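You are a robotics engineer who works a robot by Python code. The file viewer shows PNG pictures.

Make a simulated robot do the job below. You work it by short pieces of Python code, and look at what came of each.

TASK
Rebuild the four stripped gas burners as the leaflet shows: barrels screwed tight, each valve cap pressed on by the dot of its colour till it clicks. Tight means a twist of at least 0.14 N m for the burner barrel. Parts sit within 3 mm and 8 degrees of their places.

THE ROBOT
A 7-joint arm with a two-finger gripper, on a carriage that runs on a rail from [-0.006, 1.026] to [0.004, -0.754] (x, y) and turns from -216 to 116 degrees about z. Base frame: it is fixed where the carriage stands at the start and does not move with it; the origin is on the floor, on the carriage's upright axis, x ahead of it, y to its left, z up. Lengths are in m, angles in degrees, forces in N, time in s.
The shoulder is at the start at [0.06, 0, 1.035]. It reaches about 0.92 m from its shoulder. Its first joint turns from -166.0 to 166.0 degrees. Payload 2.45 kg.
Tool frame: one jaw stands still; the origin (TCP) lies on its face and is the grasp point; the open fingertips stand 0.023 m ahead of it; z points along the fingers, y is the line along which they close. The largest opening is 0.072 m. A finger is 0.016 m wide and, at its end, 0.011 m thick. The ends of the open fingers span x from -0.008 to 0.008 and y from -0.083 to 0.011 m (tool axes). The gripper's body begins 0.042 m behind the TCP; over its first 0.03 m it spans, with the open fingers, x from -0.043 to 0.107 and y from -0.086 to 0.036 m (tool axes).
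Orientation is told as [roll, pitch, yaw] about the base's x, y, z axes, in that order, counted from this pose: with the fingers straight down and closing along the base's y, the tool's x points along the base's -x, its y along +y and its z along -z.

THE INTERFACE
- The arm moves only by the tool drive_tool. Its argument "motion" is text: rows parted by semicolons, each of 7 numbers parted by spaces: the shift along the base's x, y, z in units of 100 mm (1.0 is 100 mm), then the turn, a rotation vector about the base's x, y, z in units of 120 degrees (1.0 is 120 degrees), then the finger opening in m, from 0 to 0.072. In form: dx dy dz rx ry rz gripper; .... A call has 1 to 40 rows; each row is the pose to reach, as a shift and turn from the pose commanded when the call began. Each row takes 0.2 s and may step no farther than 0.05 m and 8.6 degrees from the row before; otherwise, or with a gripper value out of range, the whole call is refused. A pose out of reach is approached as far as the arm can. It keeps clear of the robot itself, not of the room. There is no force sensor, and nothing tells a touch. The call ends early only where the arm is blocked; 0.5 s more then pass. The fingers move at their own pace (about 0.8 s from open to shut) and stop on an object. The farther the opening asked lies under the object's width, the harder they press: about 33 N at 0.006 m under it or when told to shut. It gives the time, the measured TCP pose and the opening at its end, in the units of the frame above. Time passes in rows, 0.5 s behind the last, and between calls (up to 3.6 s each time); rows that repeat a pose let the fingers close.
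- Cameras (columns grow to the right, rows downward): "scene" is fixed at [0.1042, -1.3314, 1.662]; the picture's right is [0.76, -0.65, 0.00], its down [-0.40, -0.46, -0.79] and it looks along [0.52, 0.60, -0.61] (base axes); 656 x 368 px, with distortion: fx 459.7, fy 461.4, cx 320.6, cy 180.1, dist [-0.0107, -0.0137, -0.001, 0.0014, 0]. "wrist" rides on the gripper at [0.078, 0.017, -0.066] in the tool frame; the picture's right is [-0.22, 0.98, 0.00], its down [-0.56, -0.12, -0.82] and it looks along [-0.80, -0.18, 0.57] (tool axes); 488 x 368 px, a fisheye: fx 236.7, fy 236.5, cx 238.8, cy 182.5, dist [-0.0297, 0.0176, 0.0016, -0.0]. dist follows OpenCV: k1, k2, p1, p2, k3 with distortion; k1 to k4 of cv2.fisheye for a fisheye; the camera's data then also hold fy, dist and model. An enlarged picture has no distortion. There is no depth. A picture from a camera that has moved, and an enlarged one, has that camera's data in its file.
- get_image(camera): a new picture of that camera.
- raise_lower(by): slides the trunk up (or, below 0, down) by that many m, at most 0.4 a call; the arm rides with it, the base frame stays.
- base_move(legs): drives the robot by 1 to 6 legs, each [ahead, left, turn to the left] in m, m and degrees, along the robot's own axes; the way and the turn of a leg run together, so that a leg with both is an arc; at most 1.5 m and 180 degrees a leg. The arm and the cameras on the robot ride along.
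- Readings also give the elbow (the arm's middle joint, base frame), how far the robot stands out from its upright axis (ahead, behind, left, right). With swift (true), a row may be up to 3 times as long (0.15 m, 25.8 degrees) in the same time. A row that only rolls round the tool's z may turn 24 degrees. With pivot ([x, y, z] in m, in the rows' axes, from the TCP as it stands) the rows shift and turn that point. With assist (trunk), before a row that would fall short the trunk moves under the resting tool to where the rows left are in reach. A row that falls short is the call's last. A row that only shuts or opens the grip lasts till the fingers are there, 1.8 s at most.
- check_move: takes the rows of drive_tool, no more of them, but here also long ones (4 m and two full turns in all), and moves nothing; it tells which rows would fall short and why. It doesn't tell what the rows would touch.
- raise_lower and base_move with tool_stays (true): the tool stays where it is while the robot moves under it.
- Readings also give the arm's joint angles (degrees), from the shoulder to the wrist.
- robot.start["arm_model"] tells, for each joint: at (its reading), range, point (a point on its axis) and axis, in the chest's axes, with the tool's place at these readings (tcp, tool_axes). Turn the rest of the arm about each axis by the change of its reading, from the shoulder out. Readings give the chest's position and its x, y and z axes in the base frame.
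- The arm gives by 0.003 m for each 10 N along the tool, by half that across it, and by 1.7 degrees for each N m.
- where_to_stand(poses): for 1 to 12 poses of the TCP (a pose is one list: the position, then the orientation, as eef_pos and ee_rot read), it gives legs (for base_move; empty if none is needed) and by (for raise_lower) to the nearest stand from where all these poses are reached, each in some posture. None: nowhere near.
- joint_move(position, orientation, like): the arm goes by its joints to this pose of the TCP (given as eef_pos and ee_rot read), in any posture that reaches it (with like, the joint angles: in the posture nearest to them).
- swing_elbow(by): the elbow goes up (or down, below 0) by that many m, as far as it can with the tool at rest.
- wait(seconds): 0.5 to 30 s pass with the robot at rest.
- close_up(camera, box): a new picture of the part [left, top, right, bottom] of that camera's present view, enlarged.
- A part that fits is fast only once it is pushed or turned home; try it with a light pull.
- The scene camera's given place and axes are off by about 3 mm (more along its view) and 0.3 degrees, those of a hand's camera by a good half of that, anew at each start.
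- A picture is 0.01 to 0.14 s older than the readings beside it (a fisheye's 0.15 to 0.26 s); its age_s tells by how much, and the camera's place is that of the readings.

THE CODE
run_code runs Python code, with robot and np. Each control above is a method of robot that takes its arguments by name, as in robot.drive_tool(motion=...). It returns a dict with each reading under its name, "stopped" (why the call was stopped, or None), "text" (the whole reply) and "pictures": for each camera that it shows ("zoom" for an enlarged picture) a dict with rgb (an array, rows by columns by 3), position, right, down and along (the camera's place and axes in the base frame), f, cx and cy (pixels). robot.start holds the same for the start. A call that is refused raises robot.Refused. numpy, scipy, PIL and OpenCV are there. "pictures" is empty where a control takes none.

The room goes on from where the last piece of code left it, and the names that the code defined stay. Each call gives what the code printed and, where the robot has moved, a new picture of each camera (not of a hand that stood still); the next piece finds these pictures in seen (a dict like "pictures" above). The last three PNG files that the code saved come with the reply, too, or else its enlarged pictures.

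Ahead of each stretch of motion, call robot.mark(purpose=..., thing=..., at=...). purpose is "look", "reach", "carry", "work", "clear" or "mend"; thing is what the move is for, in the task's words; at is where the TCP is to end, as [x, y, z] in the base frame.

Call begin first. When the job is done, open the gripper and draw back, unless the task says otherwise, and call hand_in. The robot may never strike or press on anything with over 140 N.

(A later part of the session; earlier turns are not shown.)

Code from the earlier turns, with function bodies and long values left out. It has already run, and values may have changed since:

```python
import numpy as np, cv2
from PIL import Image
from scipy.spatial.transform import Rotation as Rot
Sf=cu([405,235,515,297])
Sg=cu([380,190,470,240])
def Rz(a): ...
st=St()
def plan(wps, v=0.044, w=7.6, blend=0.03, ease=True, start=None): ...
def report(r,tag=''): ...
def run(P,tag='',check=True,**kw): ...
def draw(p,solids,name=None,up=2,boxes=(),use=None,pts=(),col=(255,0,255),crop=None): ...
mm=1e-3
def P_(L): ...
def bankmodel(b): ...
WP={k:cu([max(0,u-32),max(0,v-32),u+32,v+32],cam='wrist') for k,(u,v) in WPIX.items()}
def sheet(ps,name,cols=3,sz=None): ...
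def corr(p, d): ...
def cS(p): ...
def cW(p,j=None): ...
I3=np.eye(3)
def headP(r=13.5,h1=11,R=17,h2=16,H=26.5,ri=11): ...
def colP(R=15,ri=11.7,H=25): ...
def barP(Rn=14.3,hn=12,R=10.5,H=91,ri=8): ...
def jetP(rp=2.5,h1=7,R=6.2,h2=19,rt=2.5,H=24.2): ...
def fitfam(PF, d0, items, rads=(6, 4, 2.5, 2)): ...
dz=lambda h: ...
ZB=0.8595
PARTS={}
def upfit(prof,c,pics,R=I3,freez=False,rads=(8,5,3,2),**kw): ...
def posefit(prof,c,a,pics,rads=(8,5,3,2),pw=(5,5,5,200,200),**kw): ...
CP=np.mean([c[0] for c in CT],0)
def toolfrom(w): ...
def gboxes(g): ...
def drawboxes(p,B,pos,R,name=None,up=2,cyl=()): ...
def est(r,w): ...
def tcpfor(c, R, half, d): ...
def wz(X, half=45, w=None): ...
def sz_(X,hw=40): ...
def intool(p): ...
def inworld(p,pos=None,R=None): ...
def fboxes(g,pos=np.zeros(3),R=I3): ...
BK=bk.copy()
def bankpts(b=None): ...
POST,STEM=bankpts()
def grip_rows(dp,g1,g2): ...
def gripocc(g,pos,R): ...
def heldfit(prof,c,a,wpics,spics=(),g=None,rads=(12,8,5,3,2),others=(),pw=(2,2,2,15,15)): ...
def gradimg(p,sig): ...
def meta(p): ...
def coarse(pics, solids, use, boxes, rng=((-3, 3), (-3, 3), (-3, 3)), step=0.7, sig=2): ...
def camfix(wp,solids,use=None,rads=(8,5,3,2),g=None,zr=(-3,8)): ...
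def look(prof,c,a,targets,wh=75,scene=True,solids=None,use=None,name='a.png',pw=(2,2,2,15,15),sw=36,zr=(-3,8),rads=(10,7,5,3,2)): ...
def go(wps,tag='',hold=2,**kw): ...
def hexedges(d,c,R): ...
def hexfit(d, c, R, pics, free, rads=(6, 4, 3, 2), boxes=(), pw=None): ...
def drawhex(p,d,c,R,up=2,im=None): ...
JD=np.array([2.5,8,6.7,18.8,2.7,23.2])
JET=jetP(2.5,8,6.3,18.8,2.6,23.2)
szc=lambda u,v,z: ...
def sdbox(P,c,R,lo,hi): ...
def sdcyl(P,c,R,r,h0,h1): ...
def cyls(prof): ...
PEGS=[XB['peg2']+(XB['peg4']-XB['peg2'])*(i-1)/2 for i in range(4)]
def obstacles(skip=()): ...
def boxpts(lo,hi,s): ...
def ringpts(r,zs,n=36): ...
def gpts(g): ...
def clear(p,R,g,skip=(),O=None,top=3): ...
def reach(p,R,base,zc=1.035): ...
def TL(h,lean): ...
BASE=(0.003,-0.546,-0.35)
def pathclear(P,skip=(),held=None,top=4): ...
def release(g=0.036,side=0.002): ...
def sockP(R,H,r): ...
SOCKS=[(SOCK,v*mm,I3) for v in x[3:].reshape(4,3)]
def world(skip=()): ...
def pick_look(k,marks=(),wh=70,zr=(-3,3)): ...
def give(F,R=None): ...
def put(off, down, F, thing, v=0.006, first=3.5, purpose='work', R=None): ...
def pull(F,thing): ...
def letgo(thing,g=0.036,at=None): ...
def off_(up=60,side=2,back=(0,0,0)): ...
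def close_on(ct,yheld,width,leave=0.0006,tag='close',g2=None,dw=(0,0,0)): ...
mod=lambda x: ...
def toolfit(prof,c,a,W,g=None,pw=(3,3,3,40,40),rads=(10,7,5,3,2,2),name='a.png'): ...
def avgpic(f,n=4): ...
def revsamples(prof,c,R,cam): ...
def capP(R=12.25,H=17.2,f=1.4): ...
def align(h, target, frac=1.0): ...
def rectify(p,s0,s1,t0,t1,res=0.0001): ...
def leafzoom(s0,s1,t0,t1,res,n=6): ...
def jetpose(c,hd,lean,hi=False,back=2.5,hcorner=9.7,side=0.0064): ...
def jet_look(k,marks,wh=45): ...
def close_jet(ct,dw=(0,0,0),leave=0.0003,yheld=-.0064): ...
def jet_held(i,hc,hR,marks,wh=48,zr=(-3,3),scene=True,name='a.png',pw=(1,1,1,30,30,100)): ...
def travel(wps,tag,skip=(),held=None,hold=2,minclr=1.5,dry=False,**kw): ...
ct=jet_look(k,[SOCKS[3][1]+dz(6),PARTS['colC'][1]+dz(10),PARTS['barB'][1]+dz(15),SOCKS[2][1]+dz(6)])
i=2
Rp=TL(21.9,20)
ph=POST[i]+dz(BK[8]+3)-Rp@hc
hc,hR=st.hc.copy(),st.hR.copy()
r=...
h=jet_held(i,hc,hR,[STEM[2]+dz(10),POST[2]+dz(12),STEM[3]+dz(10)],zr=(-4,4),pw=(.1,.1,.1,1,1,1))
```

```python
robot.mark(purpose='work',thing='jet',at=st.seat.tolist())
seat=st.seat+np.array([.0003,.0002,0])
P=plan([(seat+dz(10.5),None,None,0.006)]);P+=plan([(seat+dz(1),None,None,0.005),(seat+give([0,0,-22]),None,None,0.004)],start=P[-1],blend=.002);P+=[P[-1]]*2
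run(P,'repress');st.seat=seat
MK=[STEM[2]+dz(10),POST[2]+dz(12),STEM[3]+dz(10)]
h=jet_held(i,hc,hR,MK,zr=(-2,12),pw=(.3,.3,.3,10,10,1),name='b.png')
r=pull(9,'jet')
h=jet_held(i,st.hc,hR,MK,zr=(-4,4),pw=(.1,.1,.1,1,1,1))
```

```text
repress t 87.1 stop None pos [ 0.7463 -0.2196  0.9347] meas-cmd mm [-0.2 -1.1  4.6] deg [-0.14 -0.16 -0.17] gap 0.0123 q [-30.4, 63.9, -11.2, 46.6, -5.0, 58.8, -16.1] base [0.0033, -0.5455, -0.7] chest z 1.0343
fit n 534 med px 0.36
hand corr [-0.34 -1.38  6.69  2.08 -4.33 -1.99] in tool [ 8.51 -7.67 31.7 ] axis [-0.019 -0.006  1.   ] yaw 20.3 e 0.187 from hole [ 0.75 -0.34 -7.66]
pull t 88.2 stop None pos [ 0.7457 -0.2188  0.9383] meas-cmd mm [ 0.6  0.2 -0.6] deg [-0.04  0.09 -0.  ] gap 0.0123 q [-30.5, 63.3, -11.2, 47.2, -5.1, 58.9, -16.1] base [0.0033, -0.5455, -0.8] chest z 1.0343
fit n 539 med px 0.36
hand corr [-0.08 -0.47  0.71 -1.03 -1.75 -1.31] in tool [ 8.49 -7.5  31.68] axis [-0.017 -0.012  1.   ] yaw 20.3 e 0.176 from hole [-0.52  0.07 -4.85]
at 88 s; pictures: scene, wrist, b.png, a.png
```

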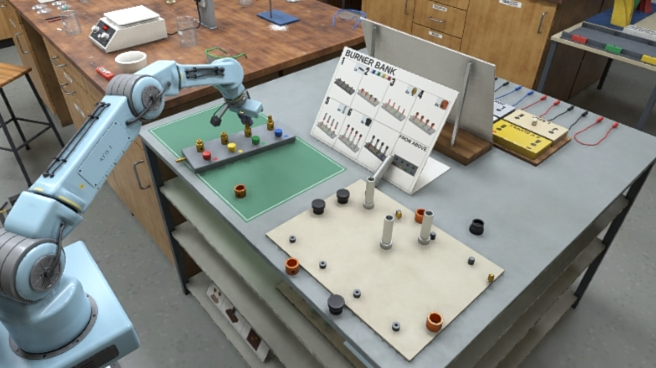

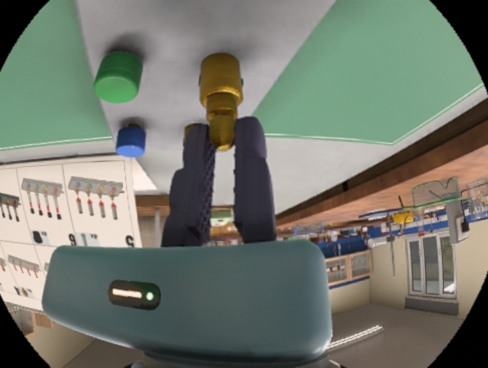

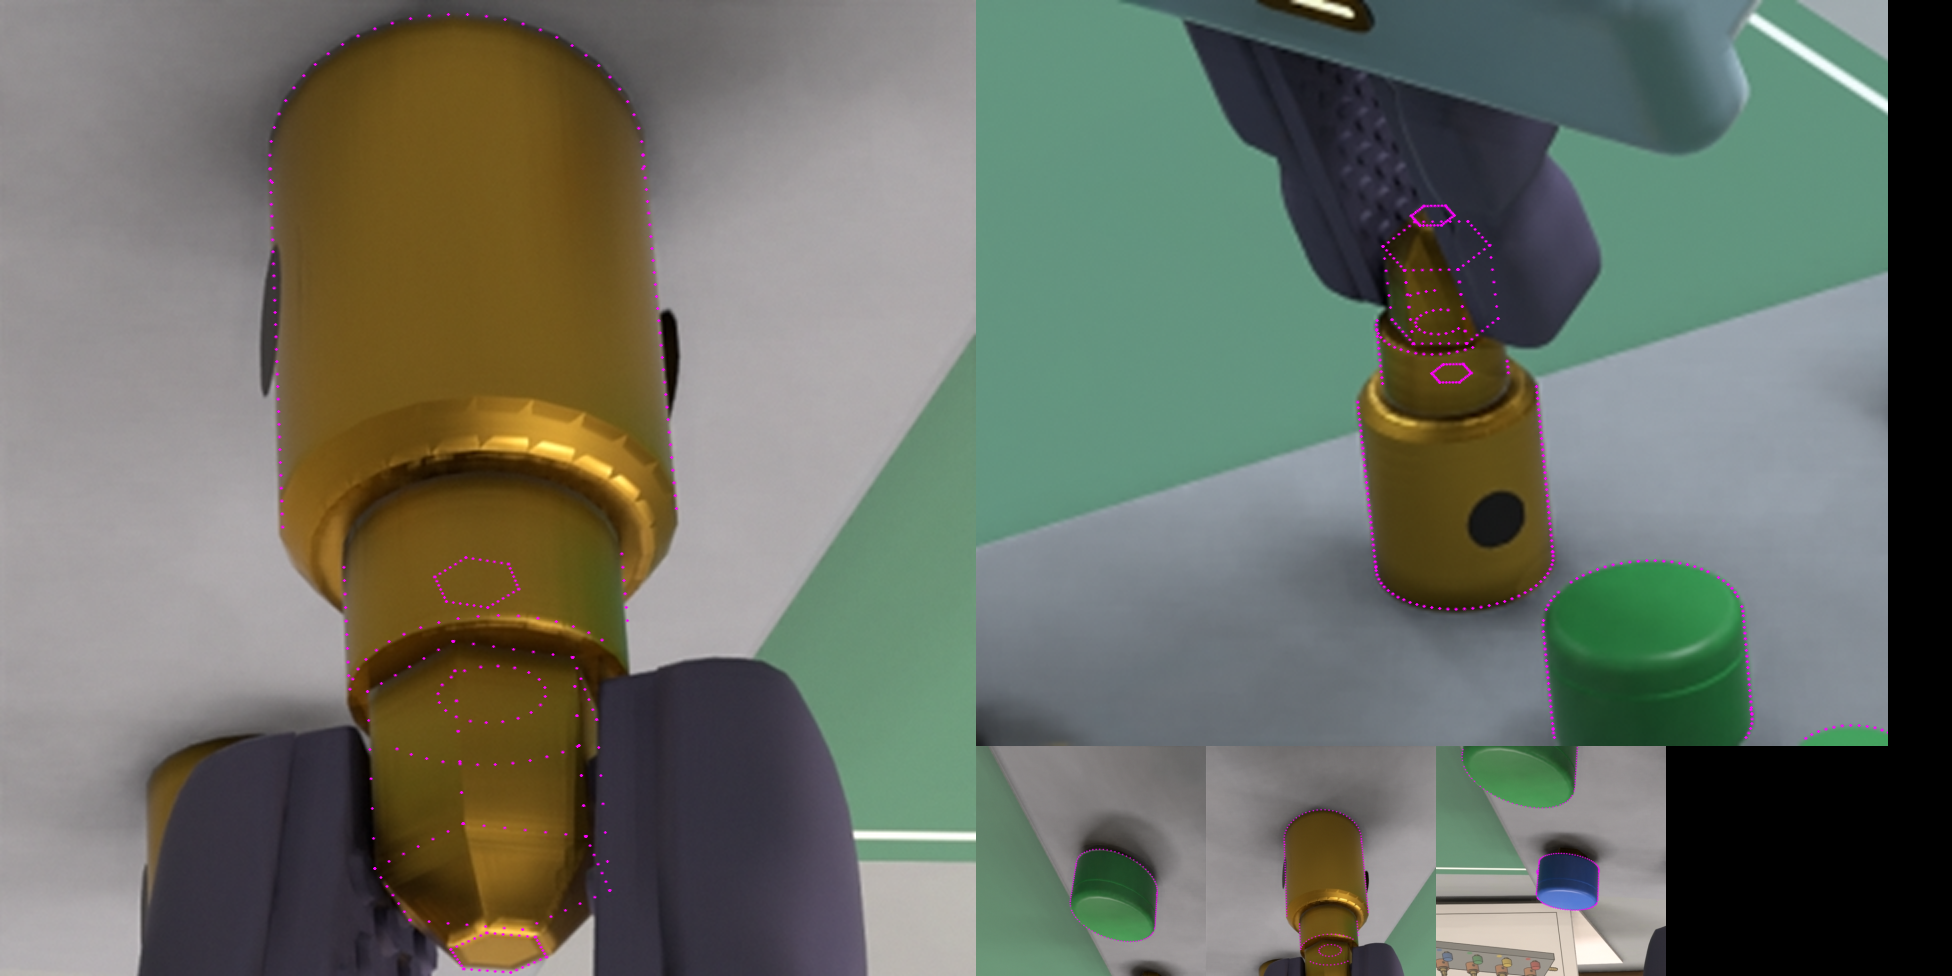

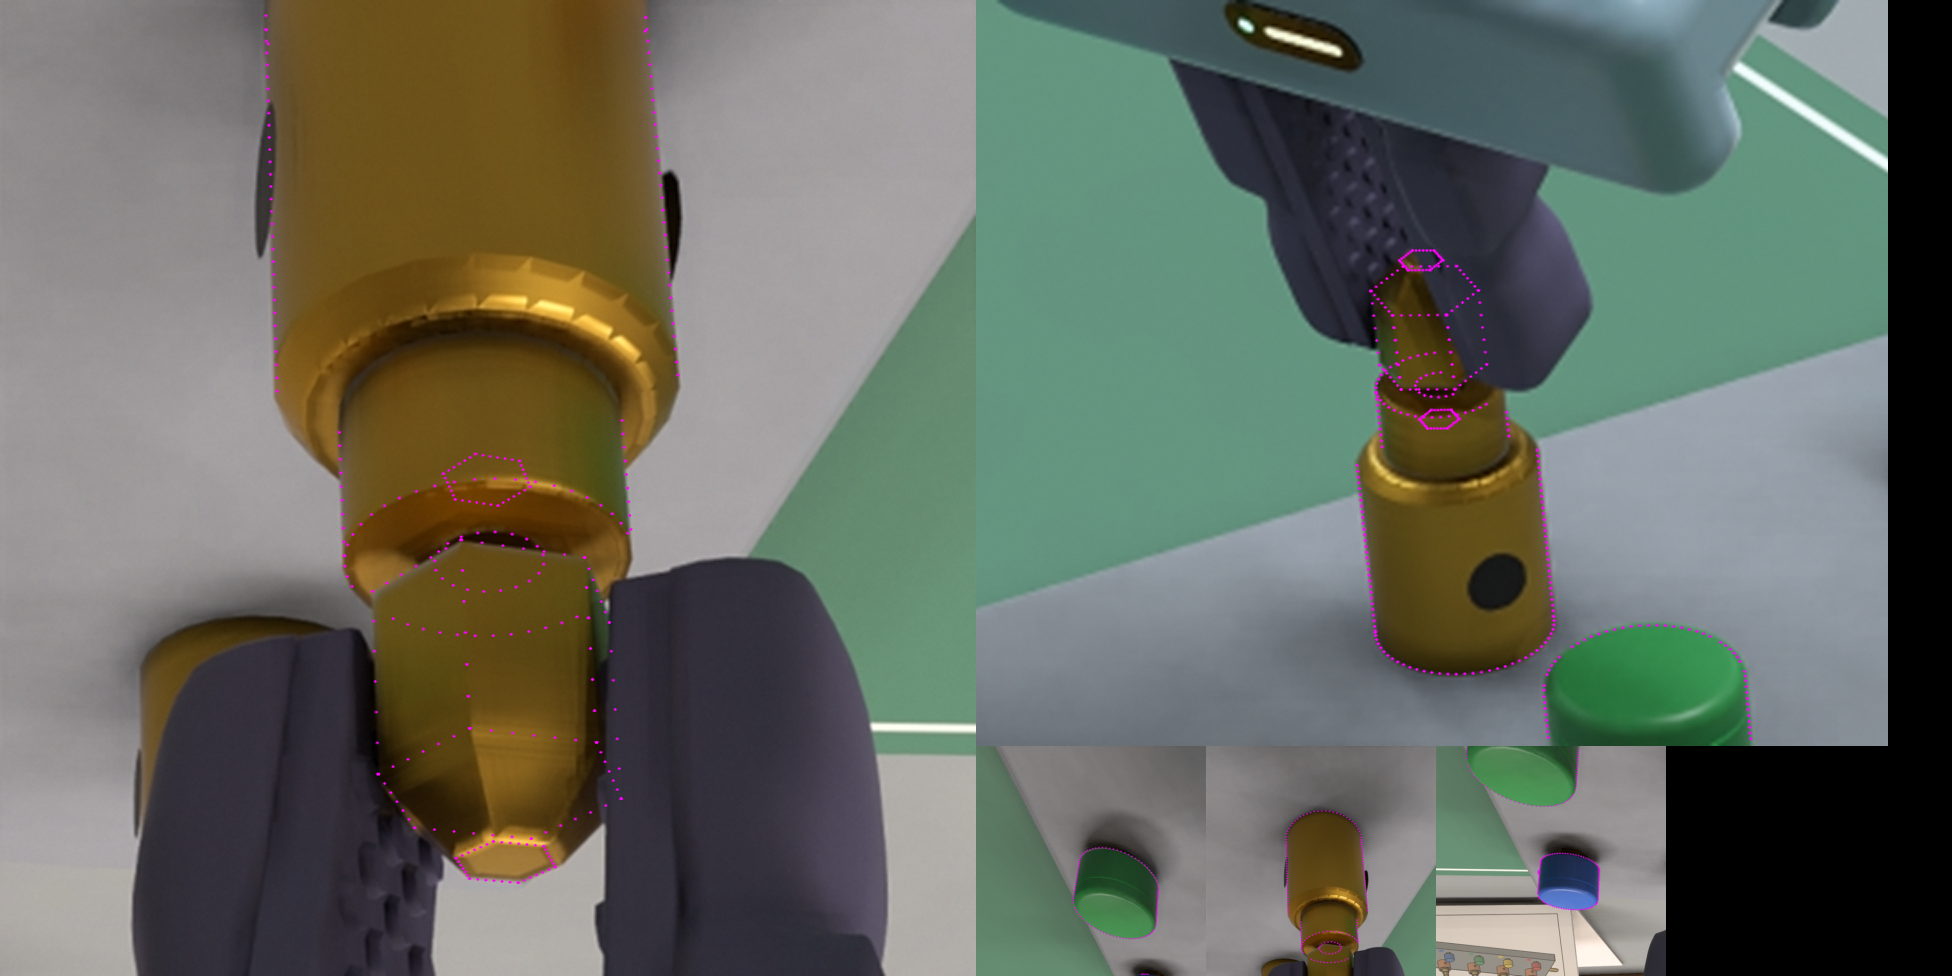

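```python
robot.mark(purpose='work',thing='jet',at=st.seat.tolist())
go([(st.seat+give([0,0,-11]),None,None,0.004)],'seat',hold=1)
PARTS['jet3']=(JET,POST[2]+dz(BK[8]-8),Rz(21.9))
letgo('jet',g=0.024,at=st.seat-dz(.7))
robot.mark(purpose='clear',thing='jet',at=(st.p+dz(55)).tolist())
travel(off_(55,back=(-.02,-.02,0)),'lift',skip=['jet3'],hold=0)
def chest(r): return np.array(r['chest position']),np.array(r['chest axes']).T
def ride(legs,tag='ride',**kw):
    global BASE
    c0,R0_=chest(st.last);r=robot.base_move(legs=legs,**kw);c1,R1=chest(r)
    Q=Rz(np.degrees(np.arctan2(R1[1,0],R1[0,0])-np.arctan2(R0_[1,0],R0_[0,0])))
    if not kw.get('tool_stays'):
        z=st.p[2];st.p=c1+Q@(st.p-c0);st.p[2]=z;st.R=Q@st.R
    report(r,tag);BASE=(c1[0],c1[1],np.degrees(np.arctan2(R1[1,0],R1[0,0])));print('BASE',np.round(BASE,4),r['chest axes'][0]);return r
print(st.last['chest position'],st.last['chest axes'])
robot.mark(purpose='reach',thing='jet',at=[0.826,-1.05,0.892])
r=ride([[0,-0.208,0]]);print(r['text'])
Sj=avgpic(lambda:sz_((POST[2]+POST[3])/2+dz(35),30),3);im=draw(Sj,world());im=drawhex(Sj,JD,*PARTS['jet3'][1:],im=im);Image.fromarray(drawhex(Sj,JD,*PARTS['jet4'][1:],im=im)).save('a.png')
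```

```text
seat t 89.1 stop None pos [ 0.7458 -0.2198  0.9349] meas-cmd mm [-0.2 -1.1  1.7] deg [-0.17 -0.07 -0.17] gap 0.0123 q [-30.5, 63.6, -11.2, 47.1, -5.0, 58.5, -15.9] base [0.0033, -0.5456, -0.8] chest z 1.0344
let go t 89.8 stop None pos [ 0.7457 -0.2187  0.9348] meas-cmd mm [ 0.2  0.2 -0.8] deg [-0.12  0.06 -0.13] gap 0.0243 q [-30.6, 63.4, -11.1, 47.7, -4.9, 58.2, -15.9] base [0.0033, -0.5455, -0.8] chest z 1.0342
4 rows; clear [(1.4, 'F:post3', 0), (23.5, 'F:green', 0), (34.9, 'F:stem3', 0), (36.6, 'F:bank', 0), (48.5, 'F:post4', 0), (51.2, 'F:jet4', 0)]
lift t 91.1 stop None pos [ 0.7251 -0.2383  0.9898] meas-cmd mm [ 0.3 -1.3 -0.8] deg [-0.17 -0.07 -0.17] gap 0.0243 q [-30.5, 55.0, -11.1, 55.9, -5.5, 58.3, -17.2] base [0.0033, -0.5455, -0.8] chest z 1.0343
[0.0032, -0.5479, 1.0343] [[1.0, -0.0061, -0.0001], [0.0061, 1.0, 0.0], [0.0001, 0.0, 1.0]]
ride t 92.9 stop None pos [ 0.725  -0.4382  0.9891] meas-cmd mm [ 0.3 -1.2 -1.5] deg [-0.09 -0.04 -0.02] gap 0.0243 q [-30.6, 54.9, -11.1, 56.2, -5.4, 58.1, -17.1] base [0.0033, -0.7489, -0.1] chest z 1.0336
BASE [ 0.0041 -0.7503 -0.1604] [1.0, -0.0028, 0.0]
t: 92.9
eef_pos: [0.725, -0.4382, 0.9891]
ee_rot: [-0.1, -20.0, 22.1]
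finger_gap: 0.0243
joint angles: [-30.6, 54.9, -11.1, 56.2, -5.4, 58.1, -17.1]
elbow: [0.371, -0.5757, 1.2395]
trunk travel left (down, up): [-0.517, 0.073]
robot x, y, heading: [0.0033, -0.7489, -0.1]
stands out: [0.755, 0.228, 1.987, 0.219]
chest position: [0.0041, -0.7503, 1.0336]
chest axes: [[1.0, -0.0028, 0.0], [0.0028, 1.0, 0.0001], [0.0, -0.0001, 1.0]]
at 93 s; pictures: scene, wrist, a.png
```

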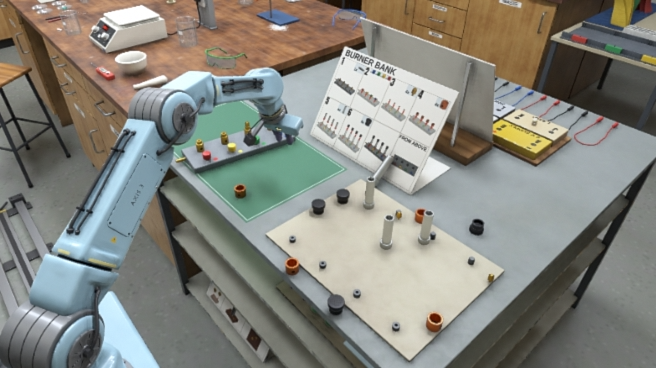

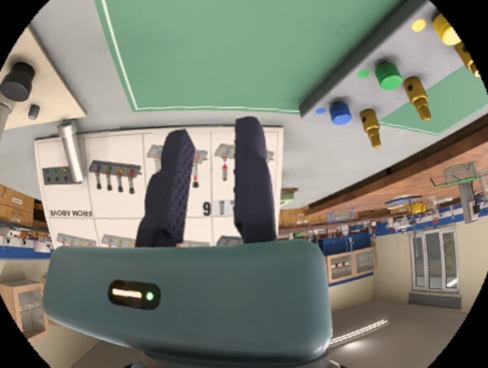

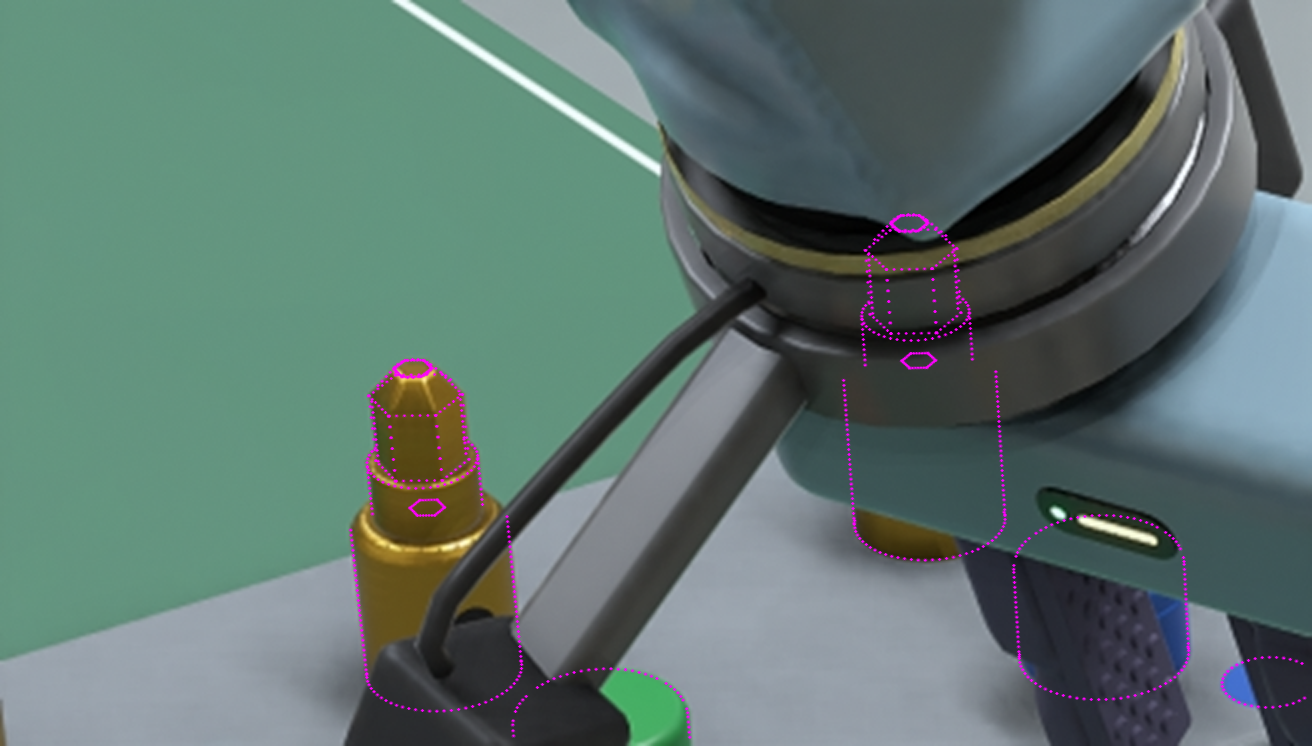

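```python
D0=np.array([.3,-.5,1.0])
def resync(marks,apply=True,rad=.45,half=40):
    w=robot.get_image(camera='wrist')['pictures']['wrist'];W=[wz(t,half,w) for t in marks];WS=world()
    use=[j for j,s in enumerate(WS) if s[0] is not JET and np.linalg.norm(s[1]-st.p)<rad]
    d=camfix(W,WS,use=use,zr=(-3,3),rads=(8,5,3,2,2));wp=[corr(inworld(p),d) for p in W]
    Rc=Rot.from_rotvec(d[3:]*mm).as_matrix()@st.R;pc=wp[0]['position']-Rc@CP
    print('hand corr',((pc-st.p)*1000).round(2),d[3:].round(1));sheet([draw(p,WS,use=use,up=1) for p in wp],'b.png',3);st.W=wp
    return pc-st.p,d
e,d=resync([POST[3]+dz(15),POST[2]+dz(15),STEM[1]+dz(10),PARTS['headB'][1]+dz(12),PARTS['barD'][1]+[.03,0,.03]])
BD2=st.W[4]
k='jetC'
for ln in (34,35,36,37):
    pg,Rg=jetpose(PARTS[k][1]-dz(1.3),-29.8,ln,back=2.5,side=.0074+.0035);p2,R2=jetpose(POST[1]+dz(27.66),21.9,ln);print(ln,reach(pg,Rg,BASE),reach(pg+dz(50),Rg,BASE),clear(pg,Rg,.024,[k]),reach(p2,R2,BASE),clear(p2,R2,.024))
```

```text
fit n 1758 med px 0.36
hand corr [-0.58 -0.18 -0.57] [-2.2 -3.7 -0.9]
34 0.7262 0.7284 [(8.4, 'F:board'), (16.4, 'F:table'), (20.2, 'B:board')] 0.7119 [(1.7, 'F:post2'), (22.8, 'F:yellow'), (34.2, 'F:stem2')]
35 0.7232 0.7253 [(8.4, 'F:board'), (16.4, 'F:table'), (18.0, 'B:board')] 0.709 [(1.7, 'F:post2'), (22.8, 'F:yellow'), (34.2, 'F:stem2')]
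36 0.7202 0.7222 [(8.4, 'F:board'), (15.7, 'B:board'), (16.4, 'F:table')] 0.7061 [(1.7, 'F:post2'), (22.8, 'F:yellow'), (32.7, 'B:red')]
37 0.7173 0.7191 [(8.4, 'F:board'), (13.5, 'B:board'), (16.4, 'F:table')] 0.7033 [(1.7, 'F:post2'), (22.8, 'F:yellow'), (31.1, 'B:red')]
at 93 s; pictures: b.png
```

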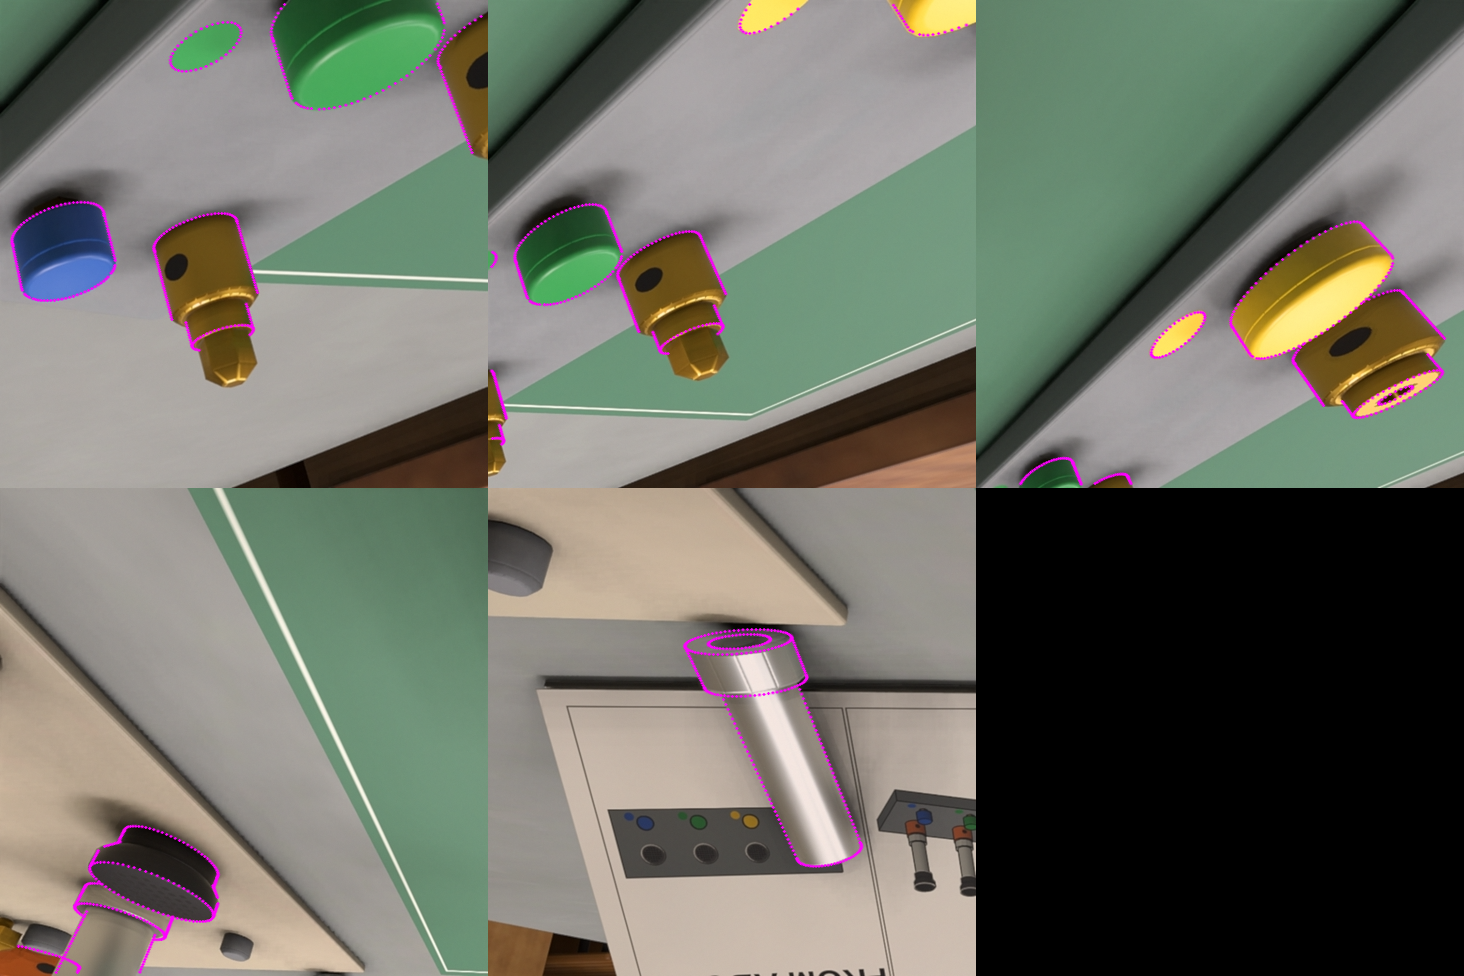

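```python
st.p=st.p+e
ln=35.5;pg,Rg=jetpose(PARTS[k][1]-dz(.4),-29.8,ln,back=2.5,side=.0074+.004)
robot.mark(purpose='reach',thing='jet',at=pg.tolist())
r=travel([([0.77,-0.68,1.015],TL(2,27),None),([0.80,-0.93,1.015],TL(-20,33),None),(pg+dz(60)+[-.003,.008,0],Rg,None),(pg+dz(18),None,None,.025),(pg,None,None,0.012)],'jetC pre',blend=0.05)
ct=jet_look(k,[PARTS['headD'][1],PARTS['colD'][1]+dz(10),PARTS['barC'][1]+dz(15)])
```

```text
21 rows; clear [(5.1, 'F:jetC', 17), (9.3, 'F:board', 18), (17.3, 'F:table', 18), (17.8, 'B:board', 18), (25.8, 'B:table', 18), (29.3, 'F:peg4', 18)]
jetC pre t 97.2 stop None pos [ 0.8367 -1.0479  0.8915] meas-cmd mm [ 1.8 -1.  -0.7] deg [ 0.17  0.13 -0.24] gap 0.0243 q [14.9, 76.6, -20.3, 31.2, 5.1, 45.1, -5.4] base [0.0054, -0.7527, -0.2] chest z 1.0341
fit n 357 med px 0.33
cam corr [ 4.78 -2.62 -0.69 -0.84 -1.39 -0.74] jet shift [ 1.26  0.38 -0.  ] yaw 31.4 base in tool [ 14.81 -10.47  28.94] planned [ 11.37 -11.4   32.02] e 0.109
at 97 s; pictures: scene, wrist, a.png
```

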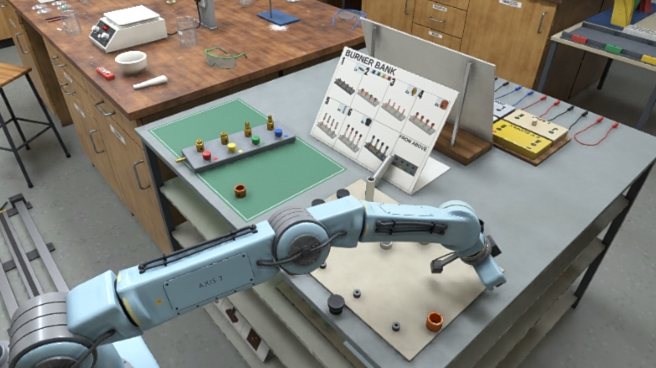

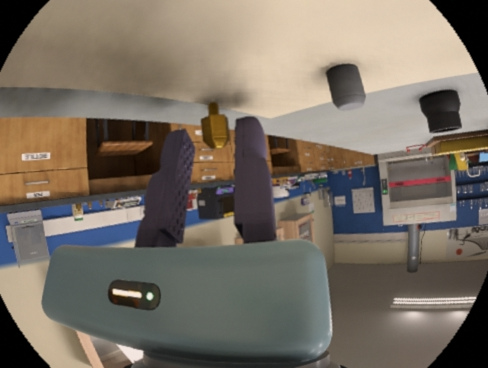

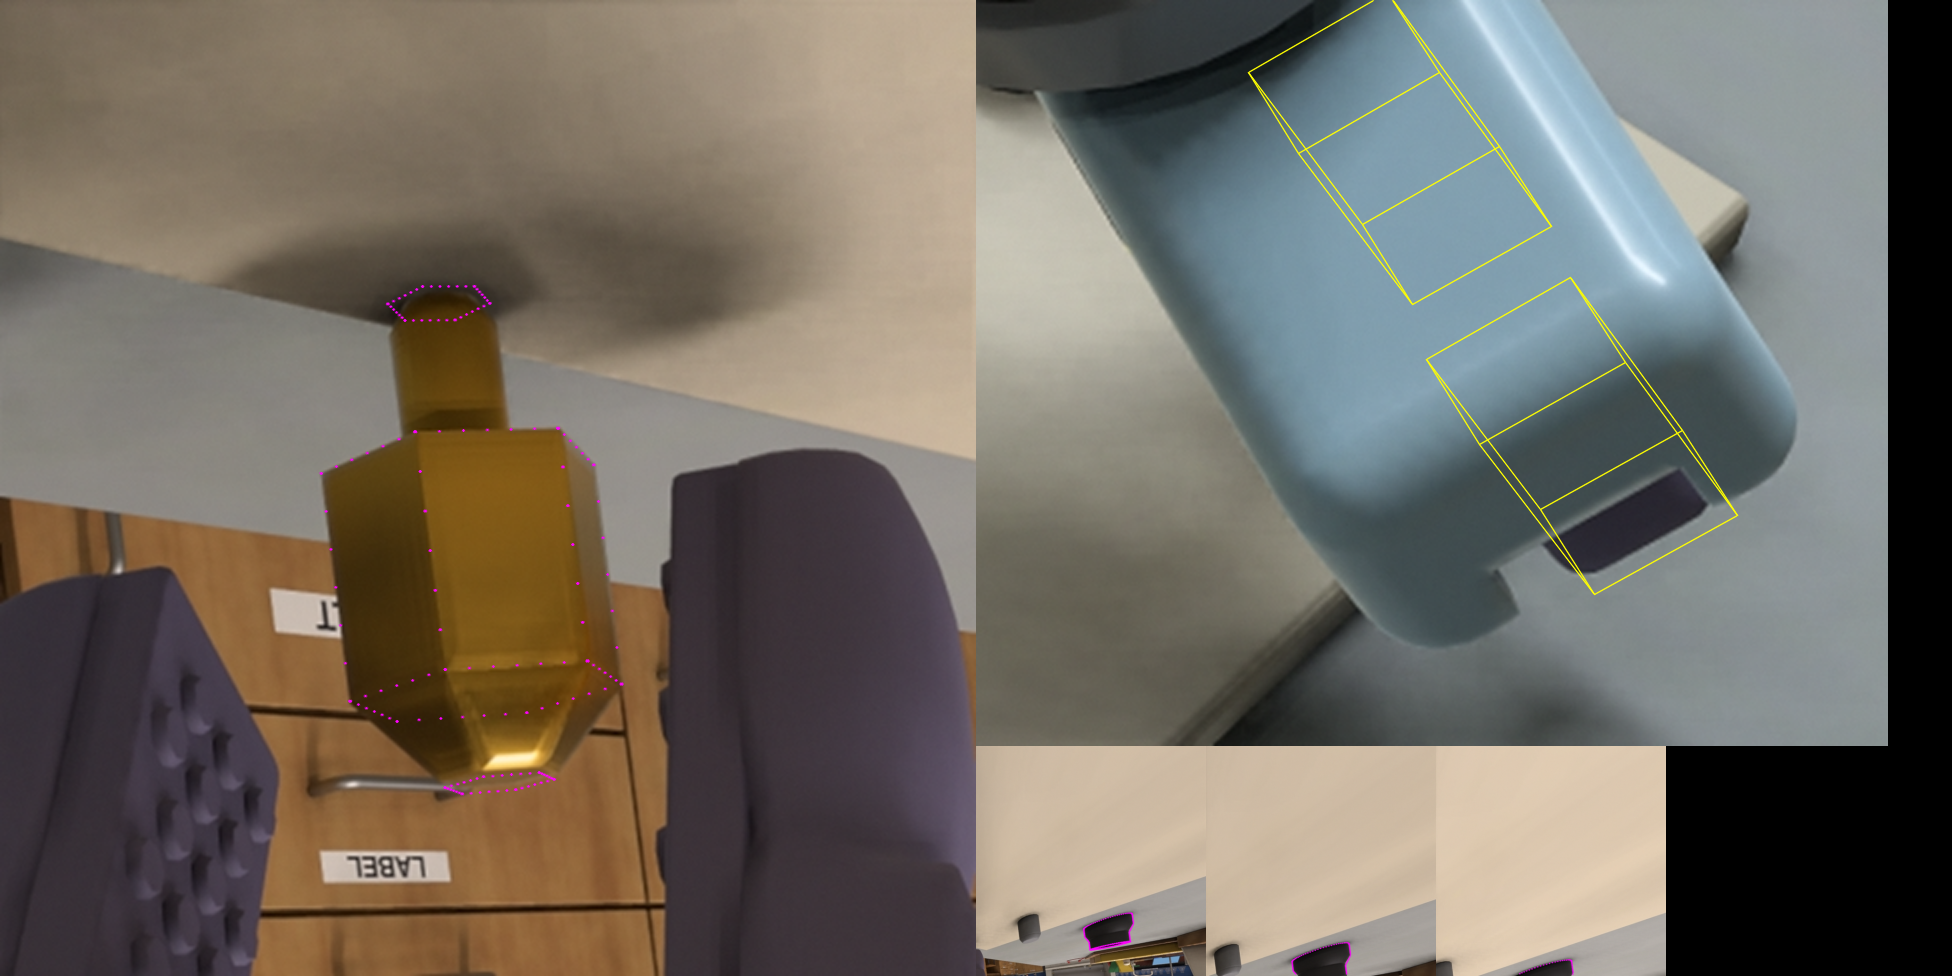

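```python
def pegP(R,h,r,H): return P_([(0,0,0,0),(R,0,1,1),(R,h,2,1),(r,H,1,0),(0,H,0,0)])
x,ims=fitfam(pegP,[7,12,4.8,15.6],[('peg2',np.r_[PEGS[1][:2],ZB],[]),('peg4',np.r_[PEGS[3][:2],ZB],[cS(Sf),cW(WP['jetC'],3)]),('peg1',np.r_[PEGS[0][:2],ZB],[cW(WP['headB'],3),cW(WP['barA'],3)]),('peg3',np.r_[PEGS[2][:2],ZB],[cS(Sg)])],rads=(4,3,2))
sheet(ims,'b.png',3)
PEG=pegP(*x[:4]);PEGSOL=[(PEG,np.r_[PEGS[j][:2],ZB],I3) for j in range(4)];PEGSOL[3]=(PEG,x[7:10]*mm,I3)
def world(skip=()): return bankmodel(BK)+SOCKS+PEGSOL+[v for k,v in PARTS.items() if k not in skip]
T=intool(st.W[0])
for c0 in (ct,np.array([.01137,-.0114,.032])):
    _,c2,R2,e_=hexfit(JD,c0,st.R.T@PARTS[k][2],[T],'',rads=(20,14,9,6,4,3,2,2),boxes=fboxes(.024),pw=[10,10,10,3,3,100]+[.001]*6);print((c2*1000).round(2),e_)
ct=jet_look(k,[PARTS['headD'][1],PEGSOL[3][1]+dz(8)])
```

```text
fit n 619 med px 0.15
[ 7.09 12.8   5.42 15.95]
peg2 [ 847.8 -780.1  858.9]
peg4 [  852.1 -1000.9   859.5]
peg1 [ 845.4 -670.2  858.8]
peg3 [ 849.8 -890.6  859.3]
[ 14.68 -10.49  29.09] 0.10392113271410153
[ 14.68 -10.49  29.09] 0.10262106187637243
fit n 418 med px 0.31
cam corr [ 3.64 -2.19 -0.7   0.48 -2.08 -3.84] jet shift [ 0.01  0.49 -0.11] yaw 31.5 base in tool [ 14.71 -10.53  29.07] planned [ 11.37 -11.4   32.02] e 0.115
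at 97 s; pictures: b.png, a.png
```

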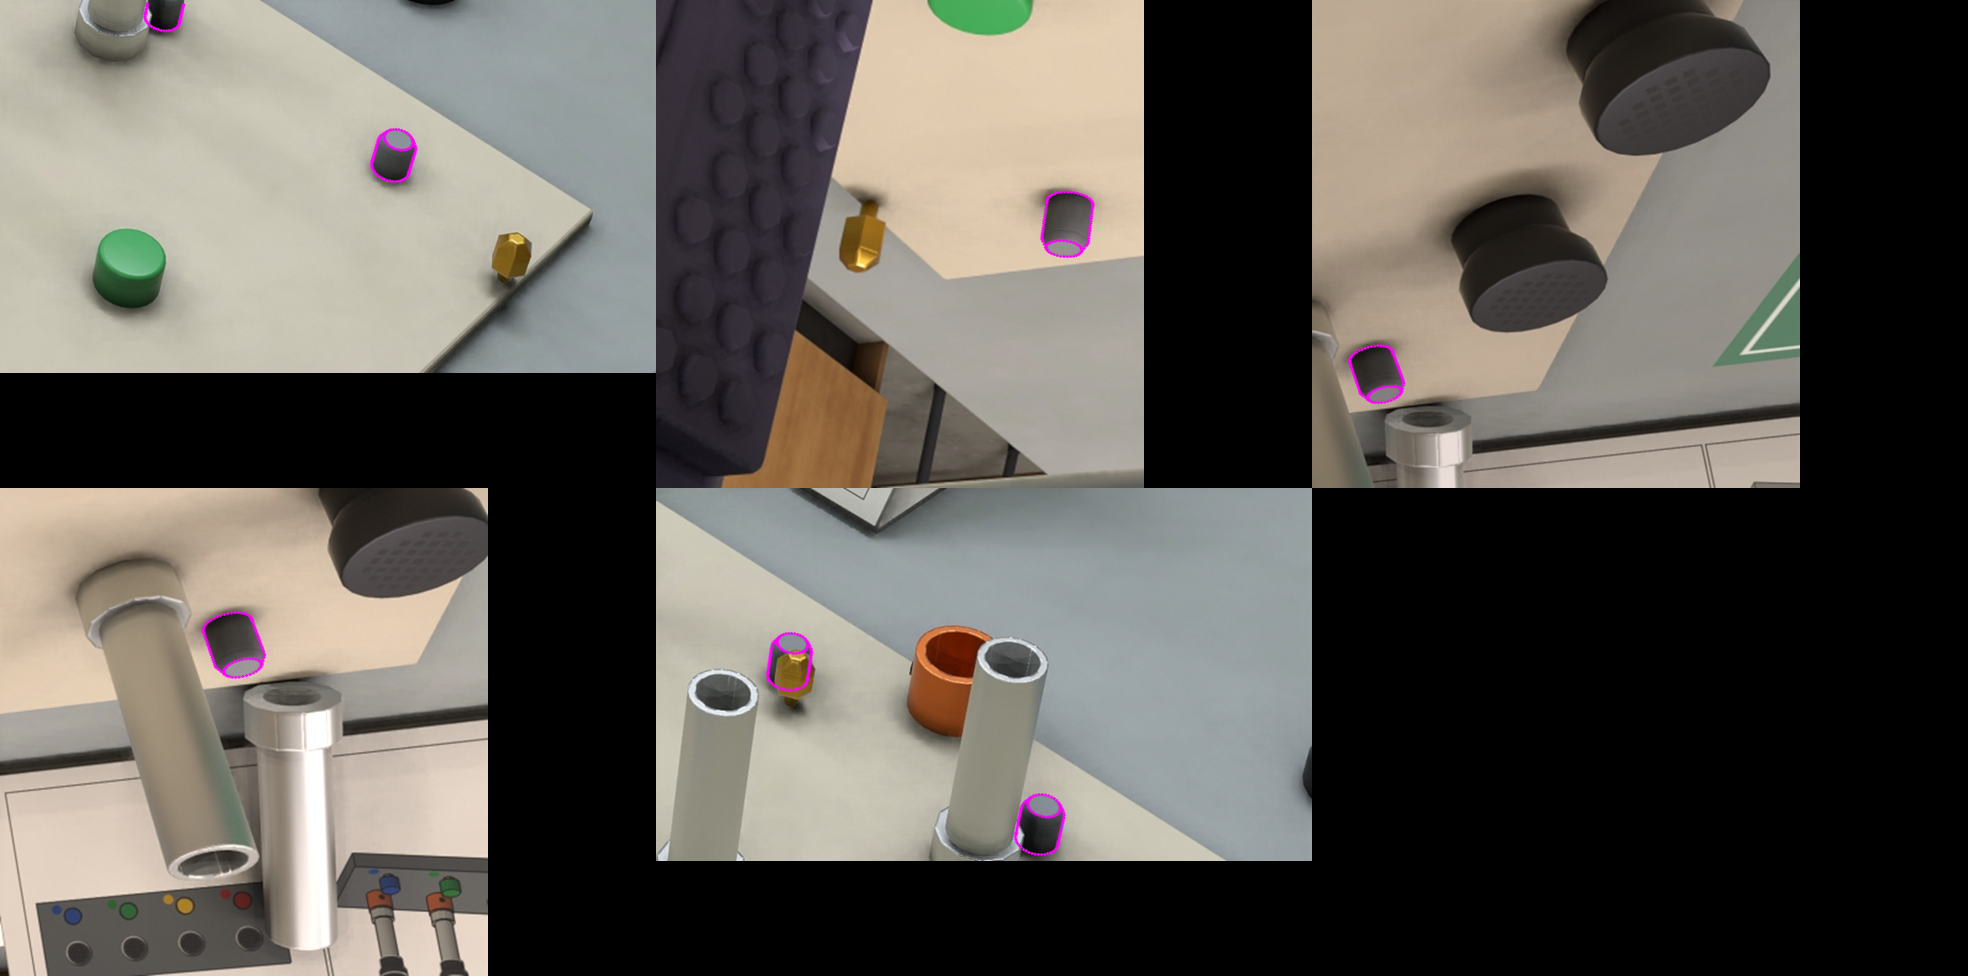

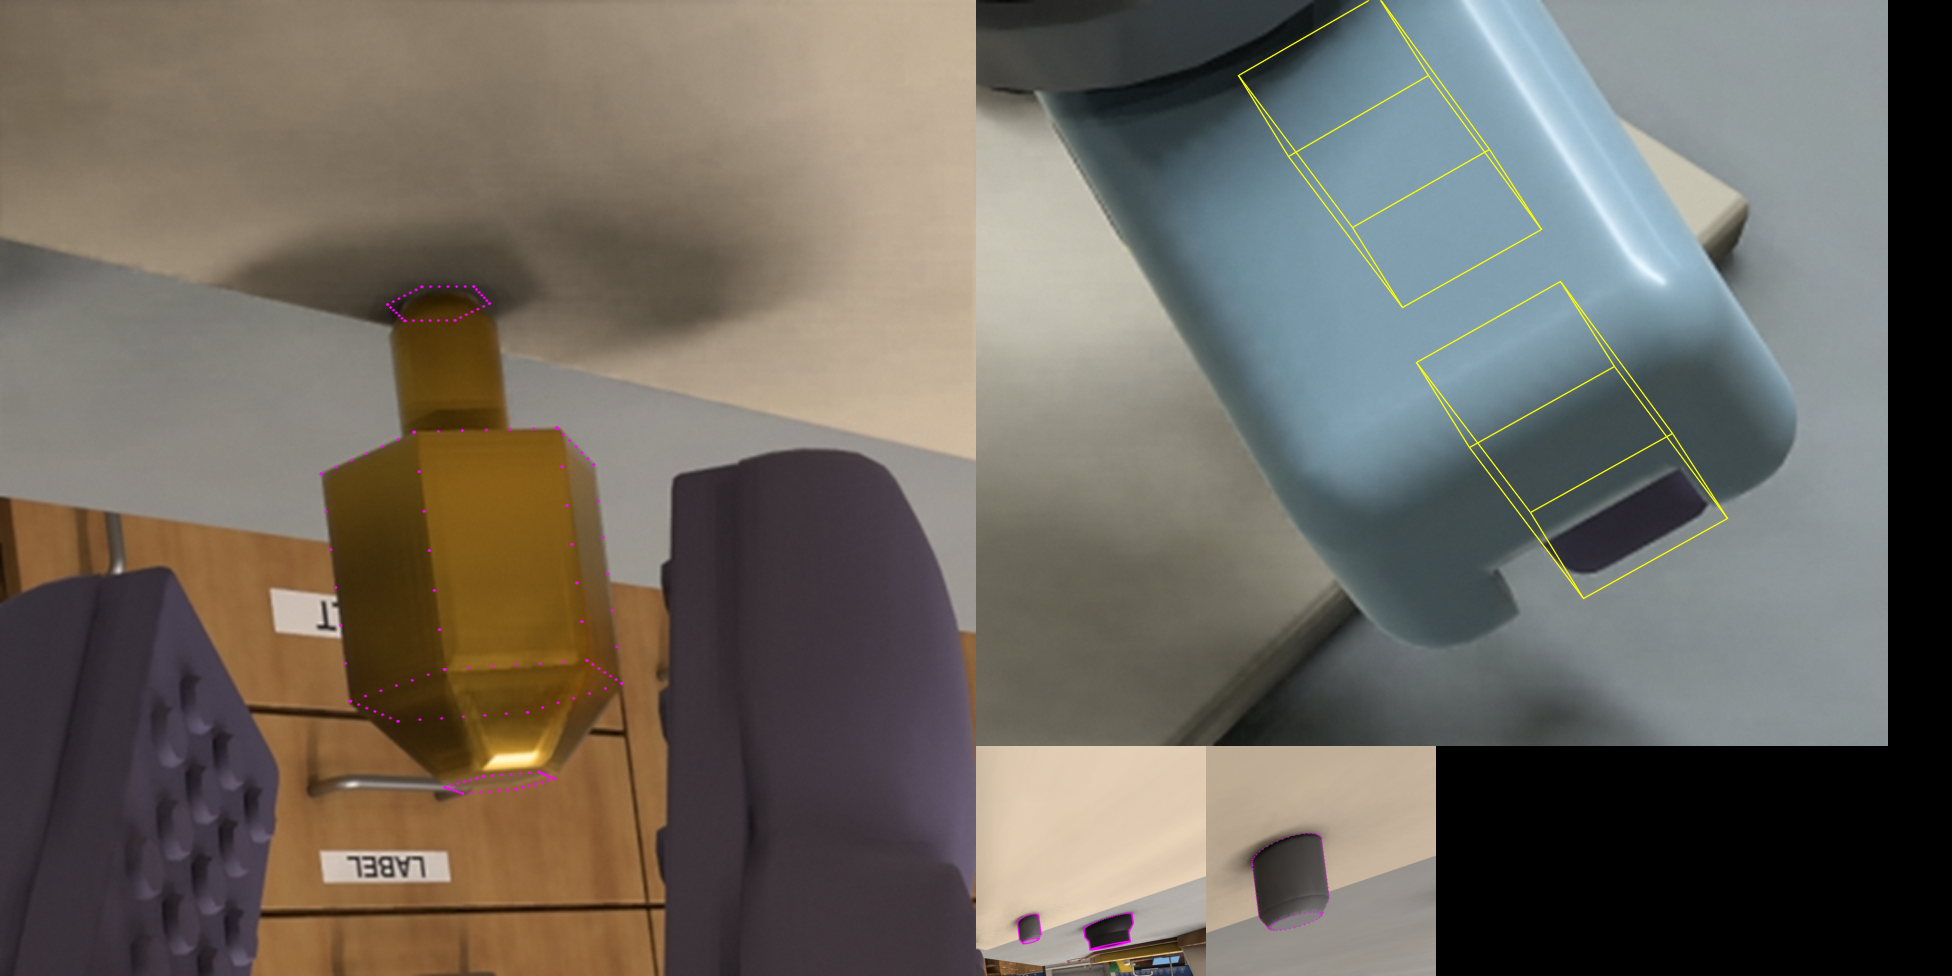

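```python
dw=st.R@np.array([ct[0]-.0113,0,ct[2]-.0320]);print(dw)
hc=close_jet(ct,dw=dw,yheld=-.0074);hR=st.R.T@Rz(31.5-60)
st.p=st.p+np.array([.002,-.0015,0]);BASE=(0.0045,-0.752,-0.15)
i=1;Rp=TL(21.9-1.3,35.5);ph=POST[i]+dz(BK[8]+4)-Rp@hc;print(reach(ph,Rp,BASE))
del PARTS['jetC']
robot.mark(purpose='carry',thing='jet',at=(ph-dz(12)).tolist())
travel([(st.p+dz(20),None,None,.02),(st.p+dz(75)+[-.005,.01,0],None,None),([0.79,-0.92,1.025],TL(-20,35.5),None),([0.75,-0.68,1.025],TL(-3,35.5),None),(ph+dz(40)+[-.002,-.03,0],Rp,None),(ph+dz(12),None,None,0.02),(ph,None,None,0.01)],'jetC hover',held=(JET,hc,hR,.012),blend=0.05,hold=3)
h=jet_held(i,hc,hR,[STEM[1]+dz(10),POST[2]+dz(15),POST[1]+dz(12),STEM[2]+dz(10)])
```

```text
[-0.00388464  0.00222475  0.00040703]
close t 98.3 stop None pos [ 0.8313 -1.0486  0.8918] meas-cmd mm [ 1.7 -1.5 -0.8] deg [ 0.17  0.13 -0.24] gap 0.0123 q [14.5, 74.7, -19.7, 35.5, 5.8, 42.4, -5.6] base [0.0054, -0.7527, -0.2] chest z 1.0341
0.711
29 rows; clear [(3.6, 'H:board', 0), (4.0, 'H:post2', 25), (11.6, 'H:table', 0), (12.9, 'F:board', 0), (13.2, 'F:post2', 25), (20.9, 'F:table', 0)]
jetC hover t 104.2 stop None pos [ 0.658  -0.2084  0.9477] meas-cmd mm [-2.4  2.1 -0.7] deg [ 0.03 -0.31 -0.16] gap 0.0123 q [-53.2, 68.0, -23.9, 41.9, -3.9, 46.1, 12.8] base [0.0054, -0.7527, -0.2] chest z 1.0343
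fit n 1380 med px 0.36
hand corr [-3.13  1.64 -0.02  1.43 -8.4  -2.22] in tool [11.2  -7.65 33.14] axis [0.003 0.004 1.   ] yaw 23.9 e 0.174 from hole [-2.07  1.69  3.21]
at 104 s; pictures: scene, wrist, a.png
```

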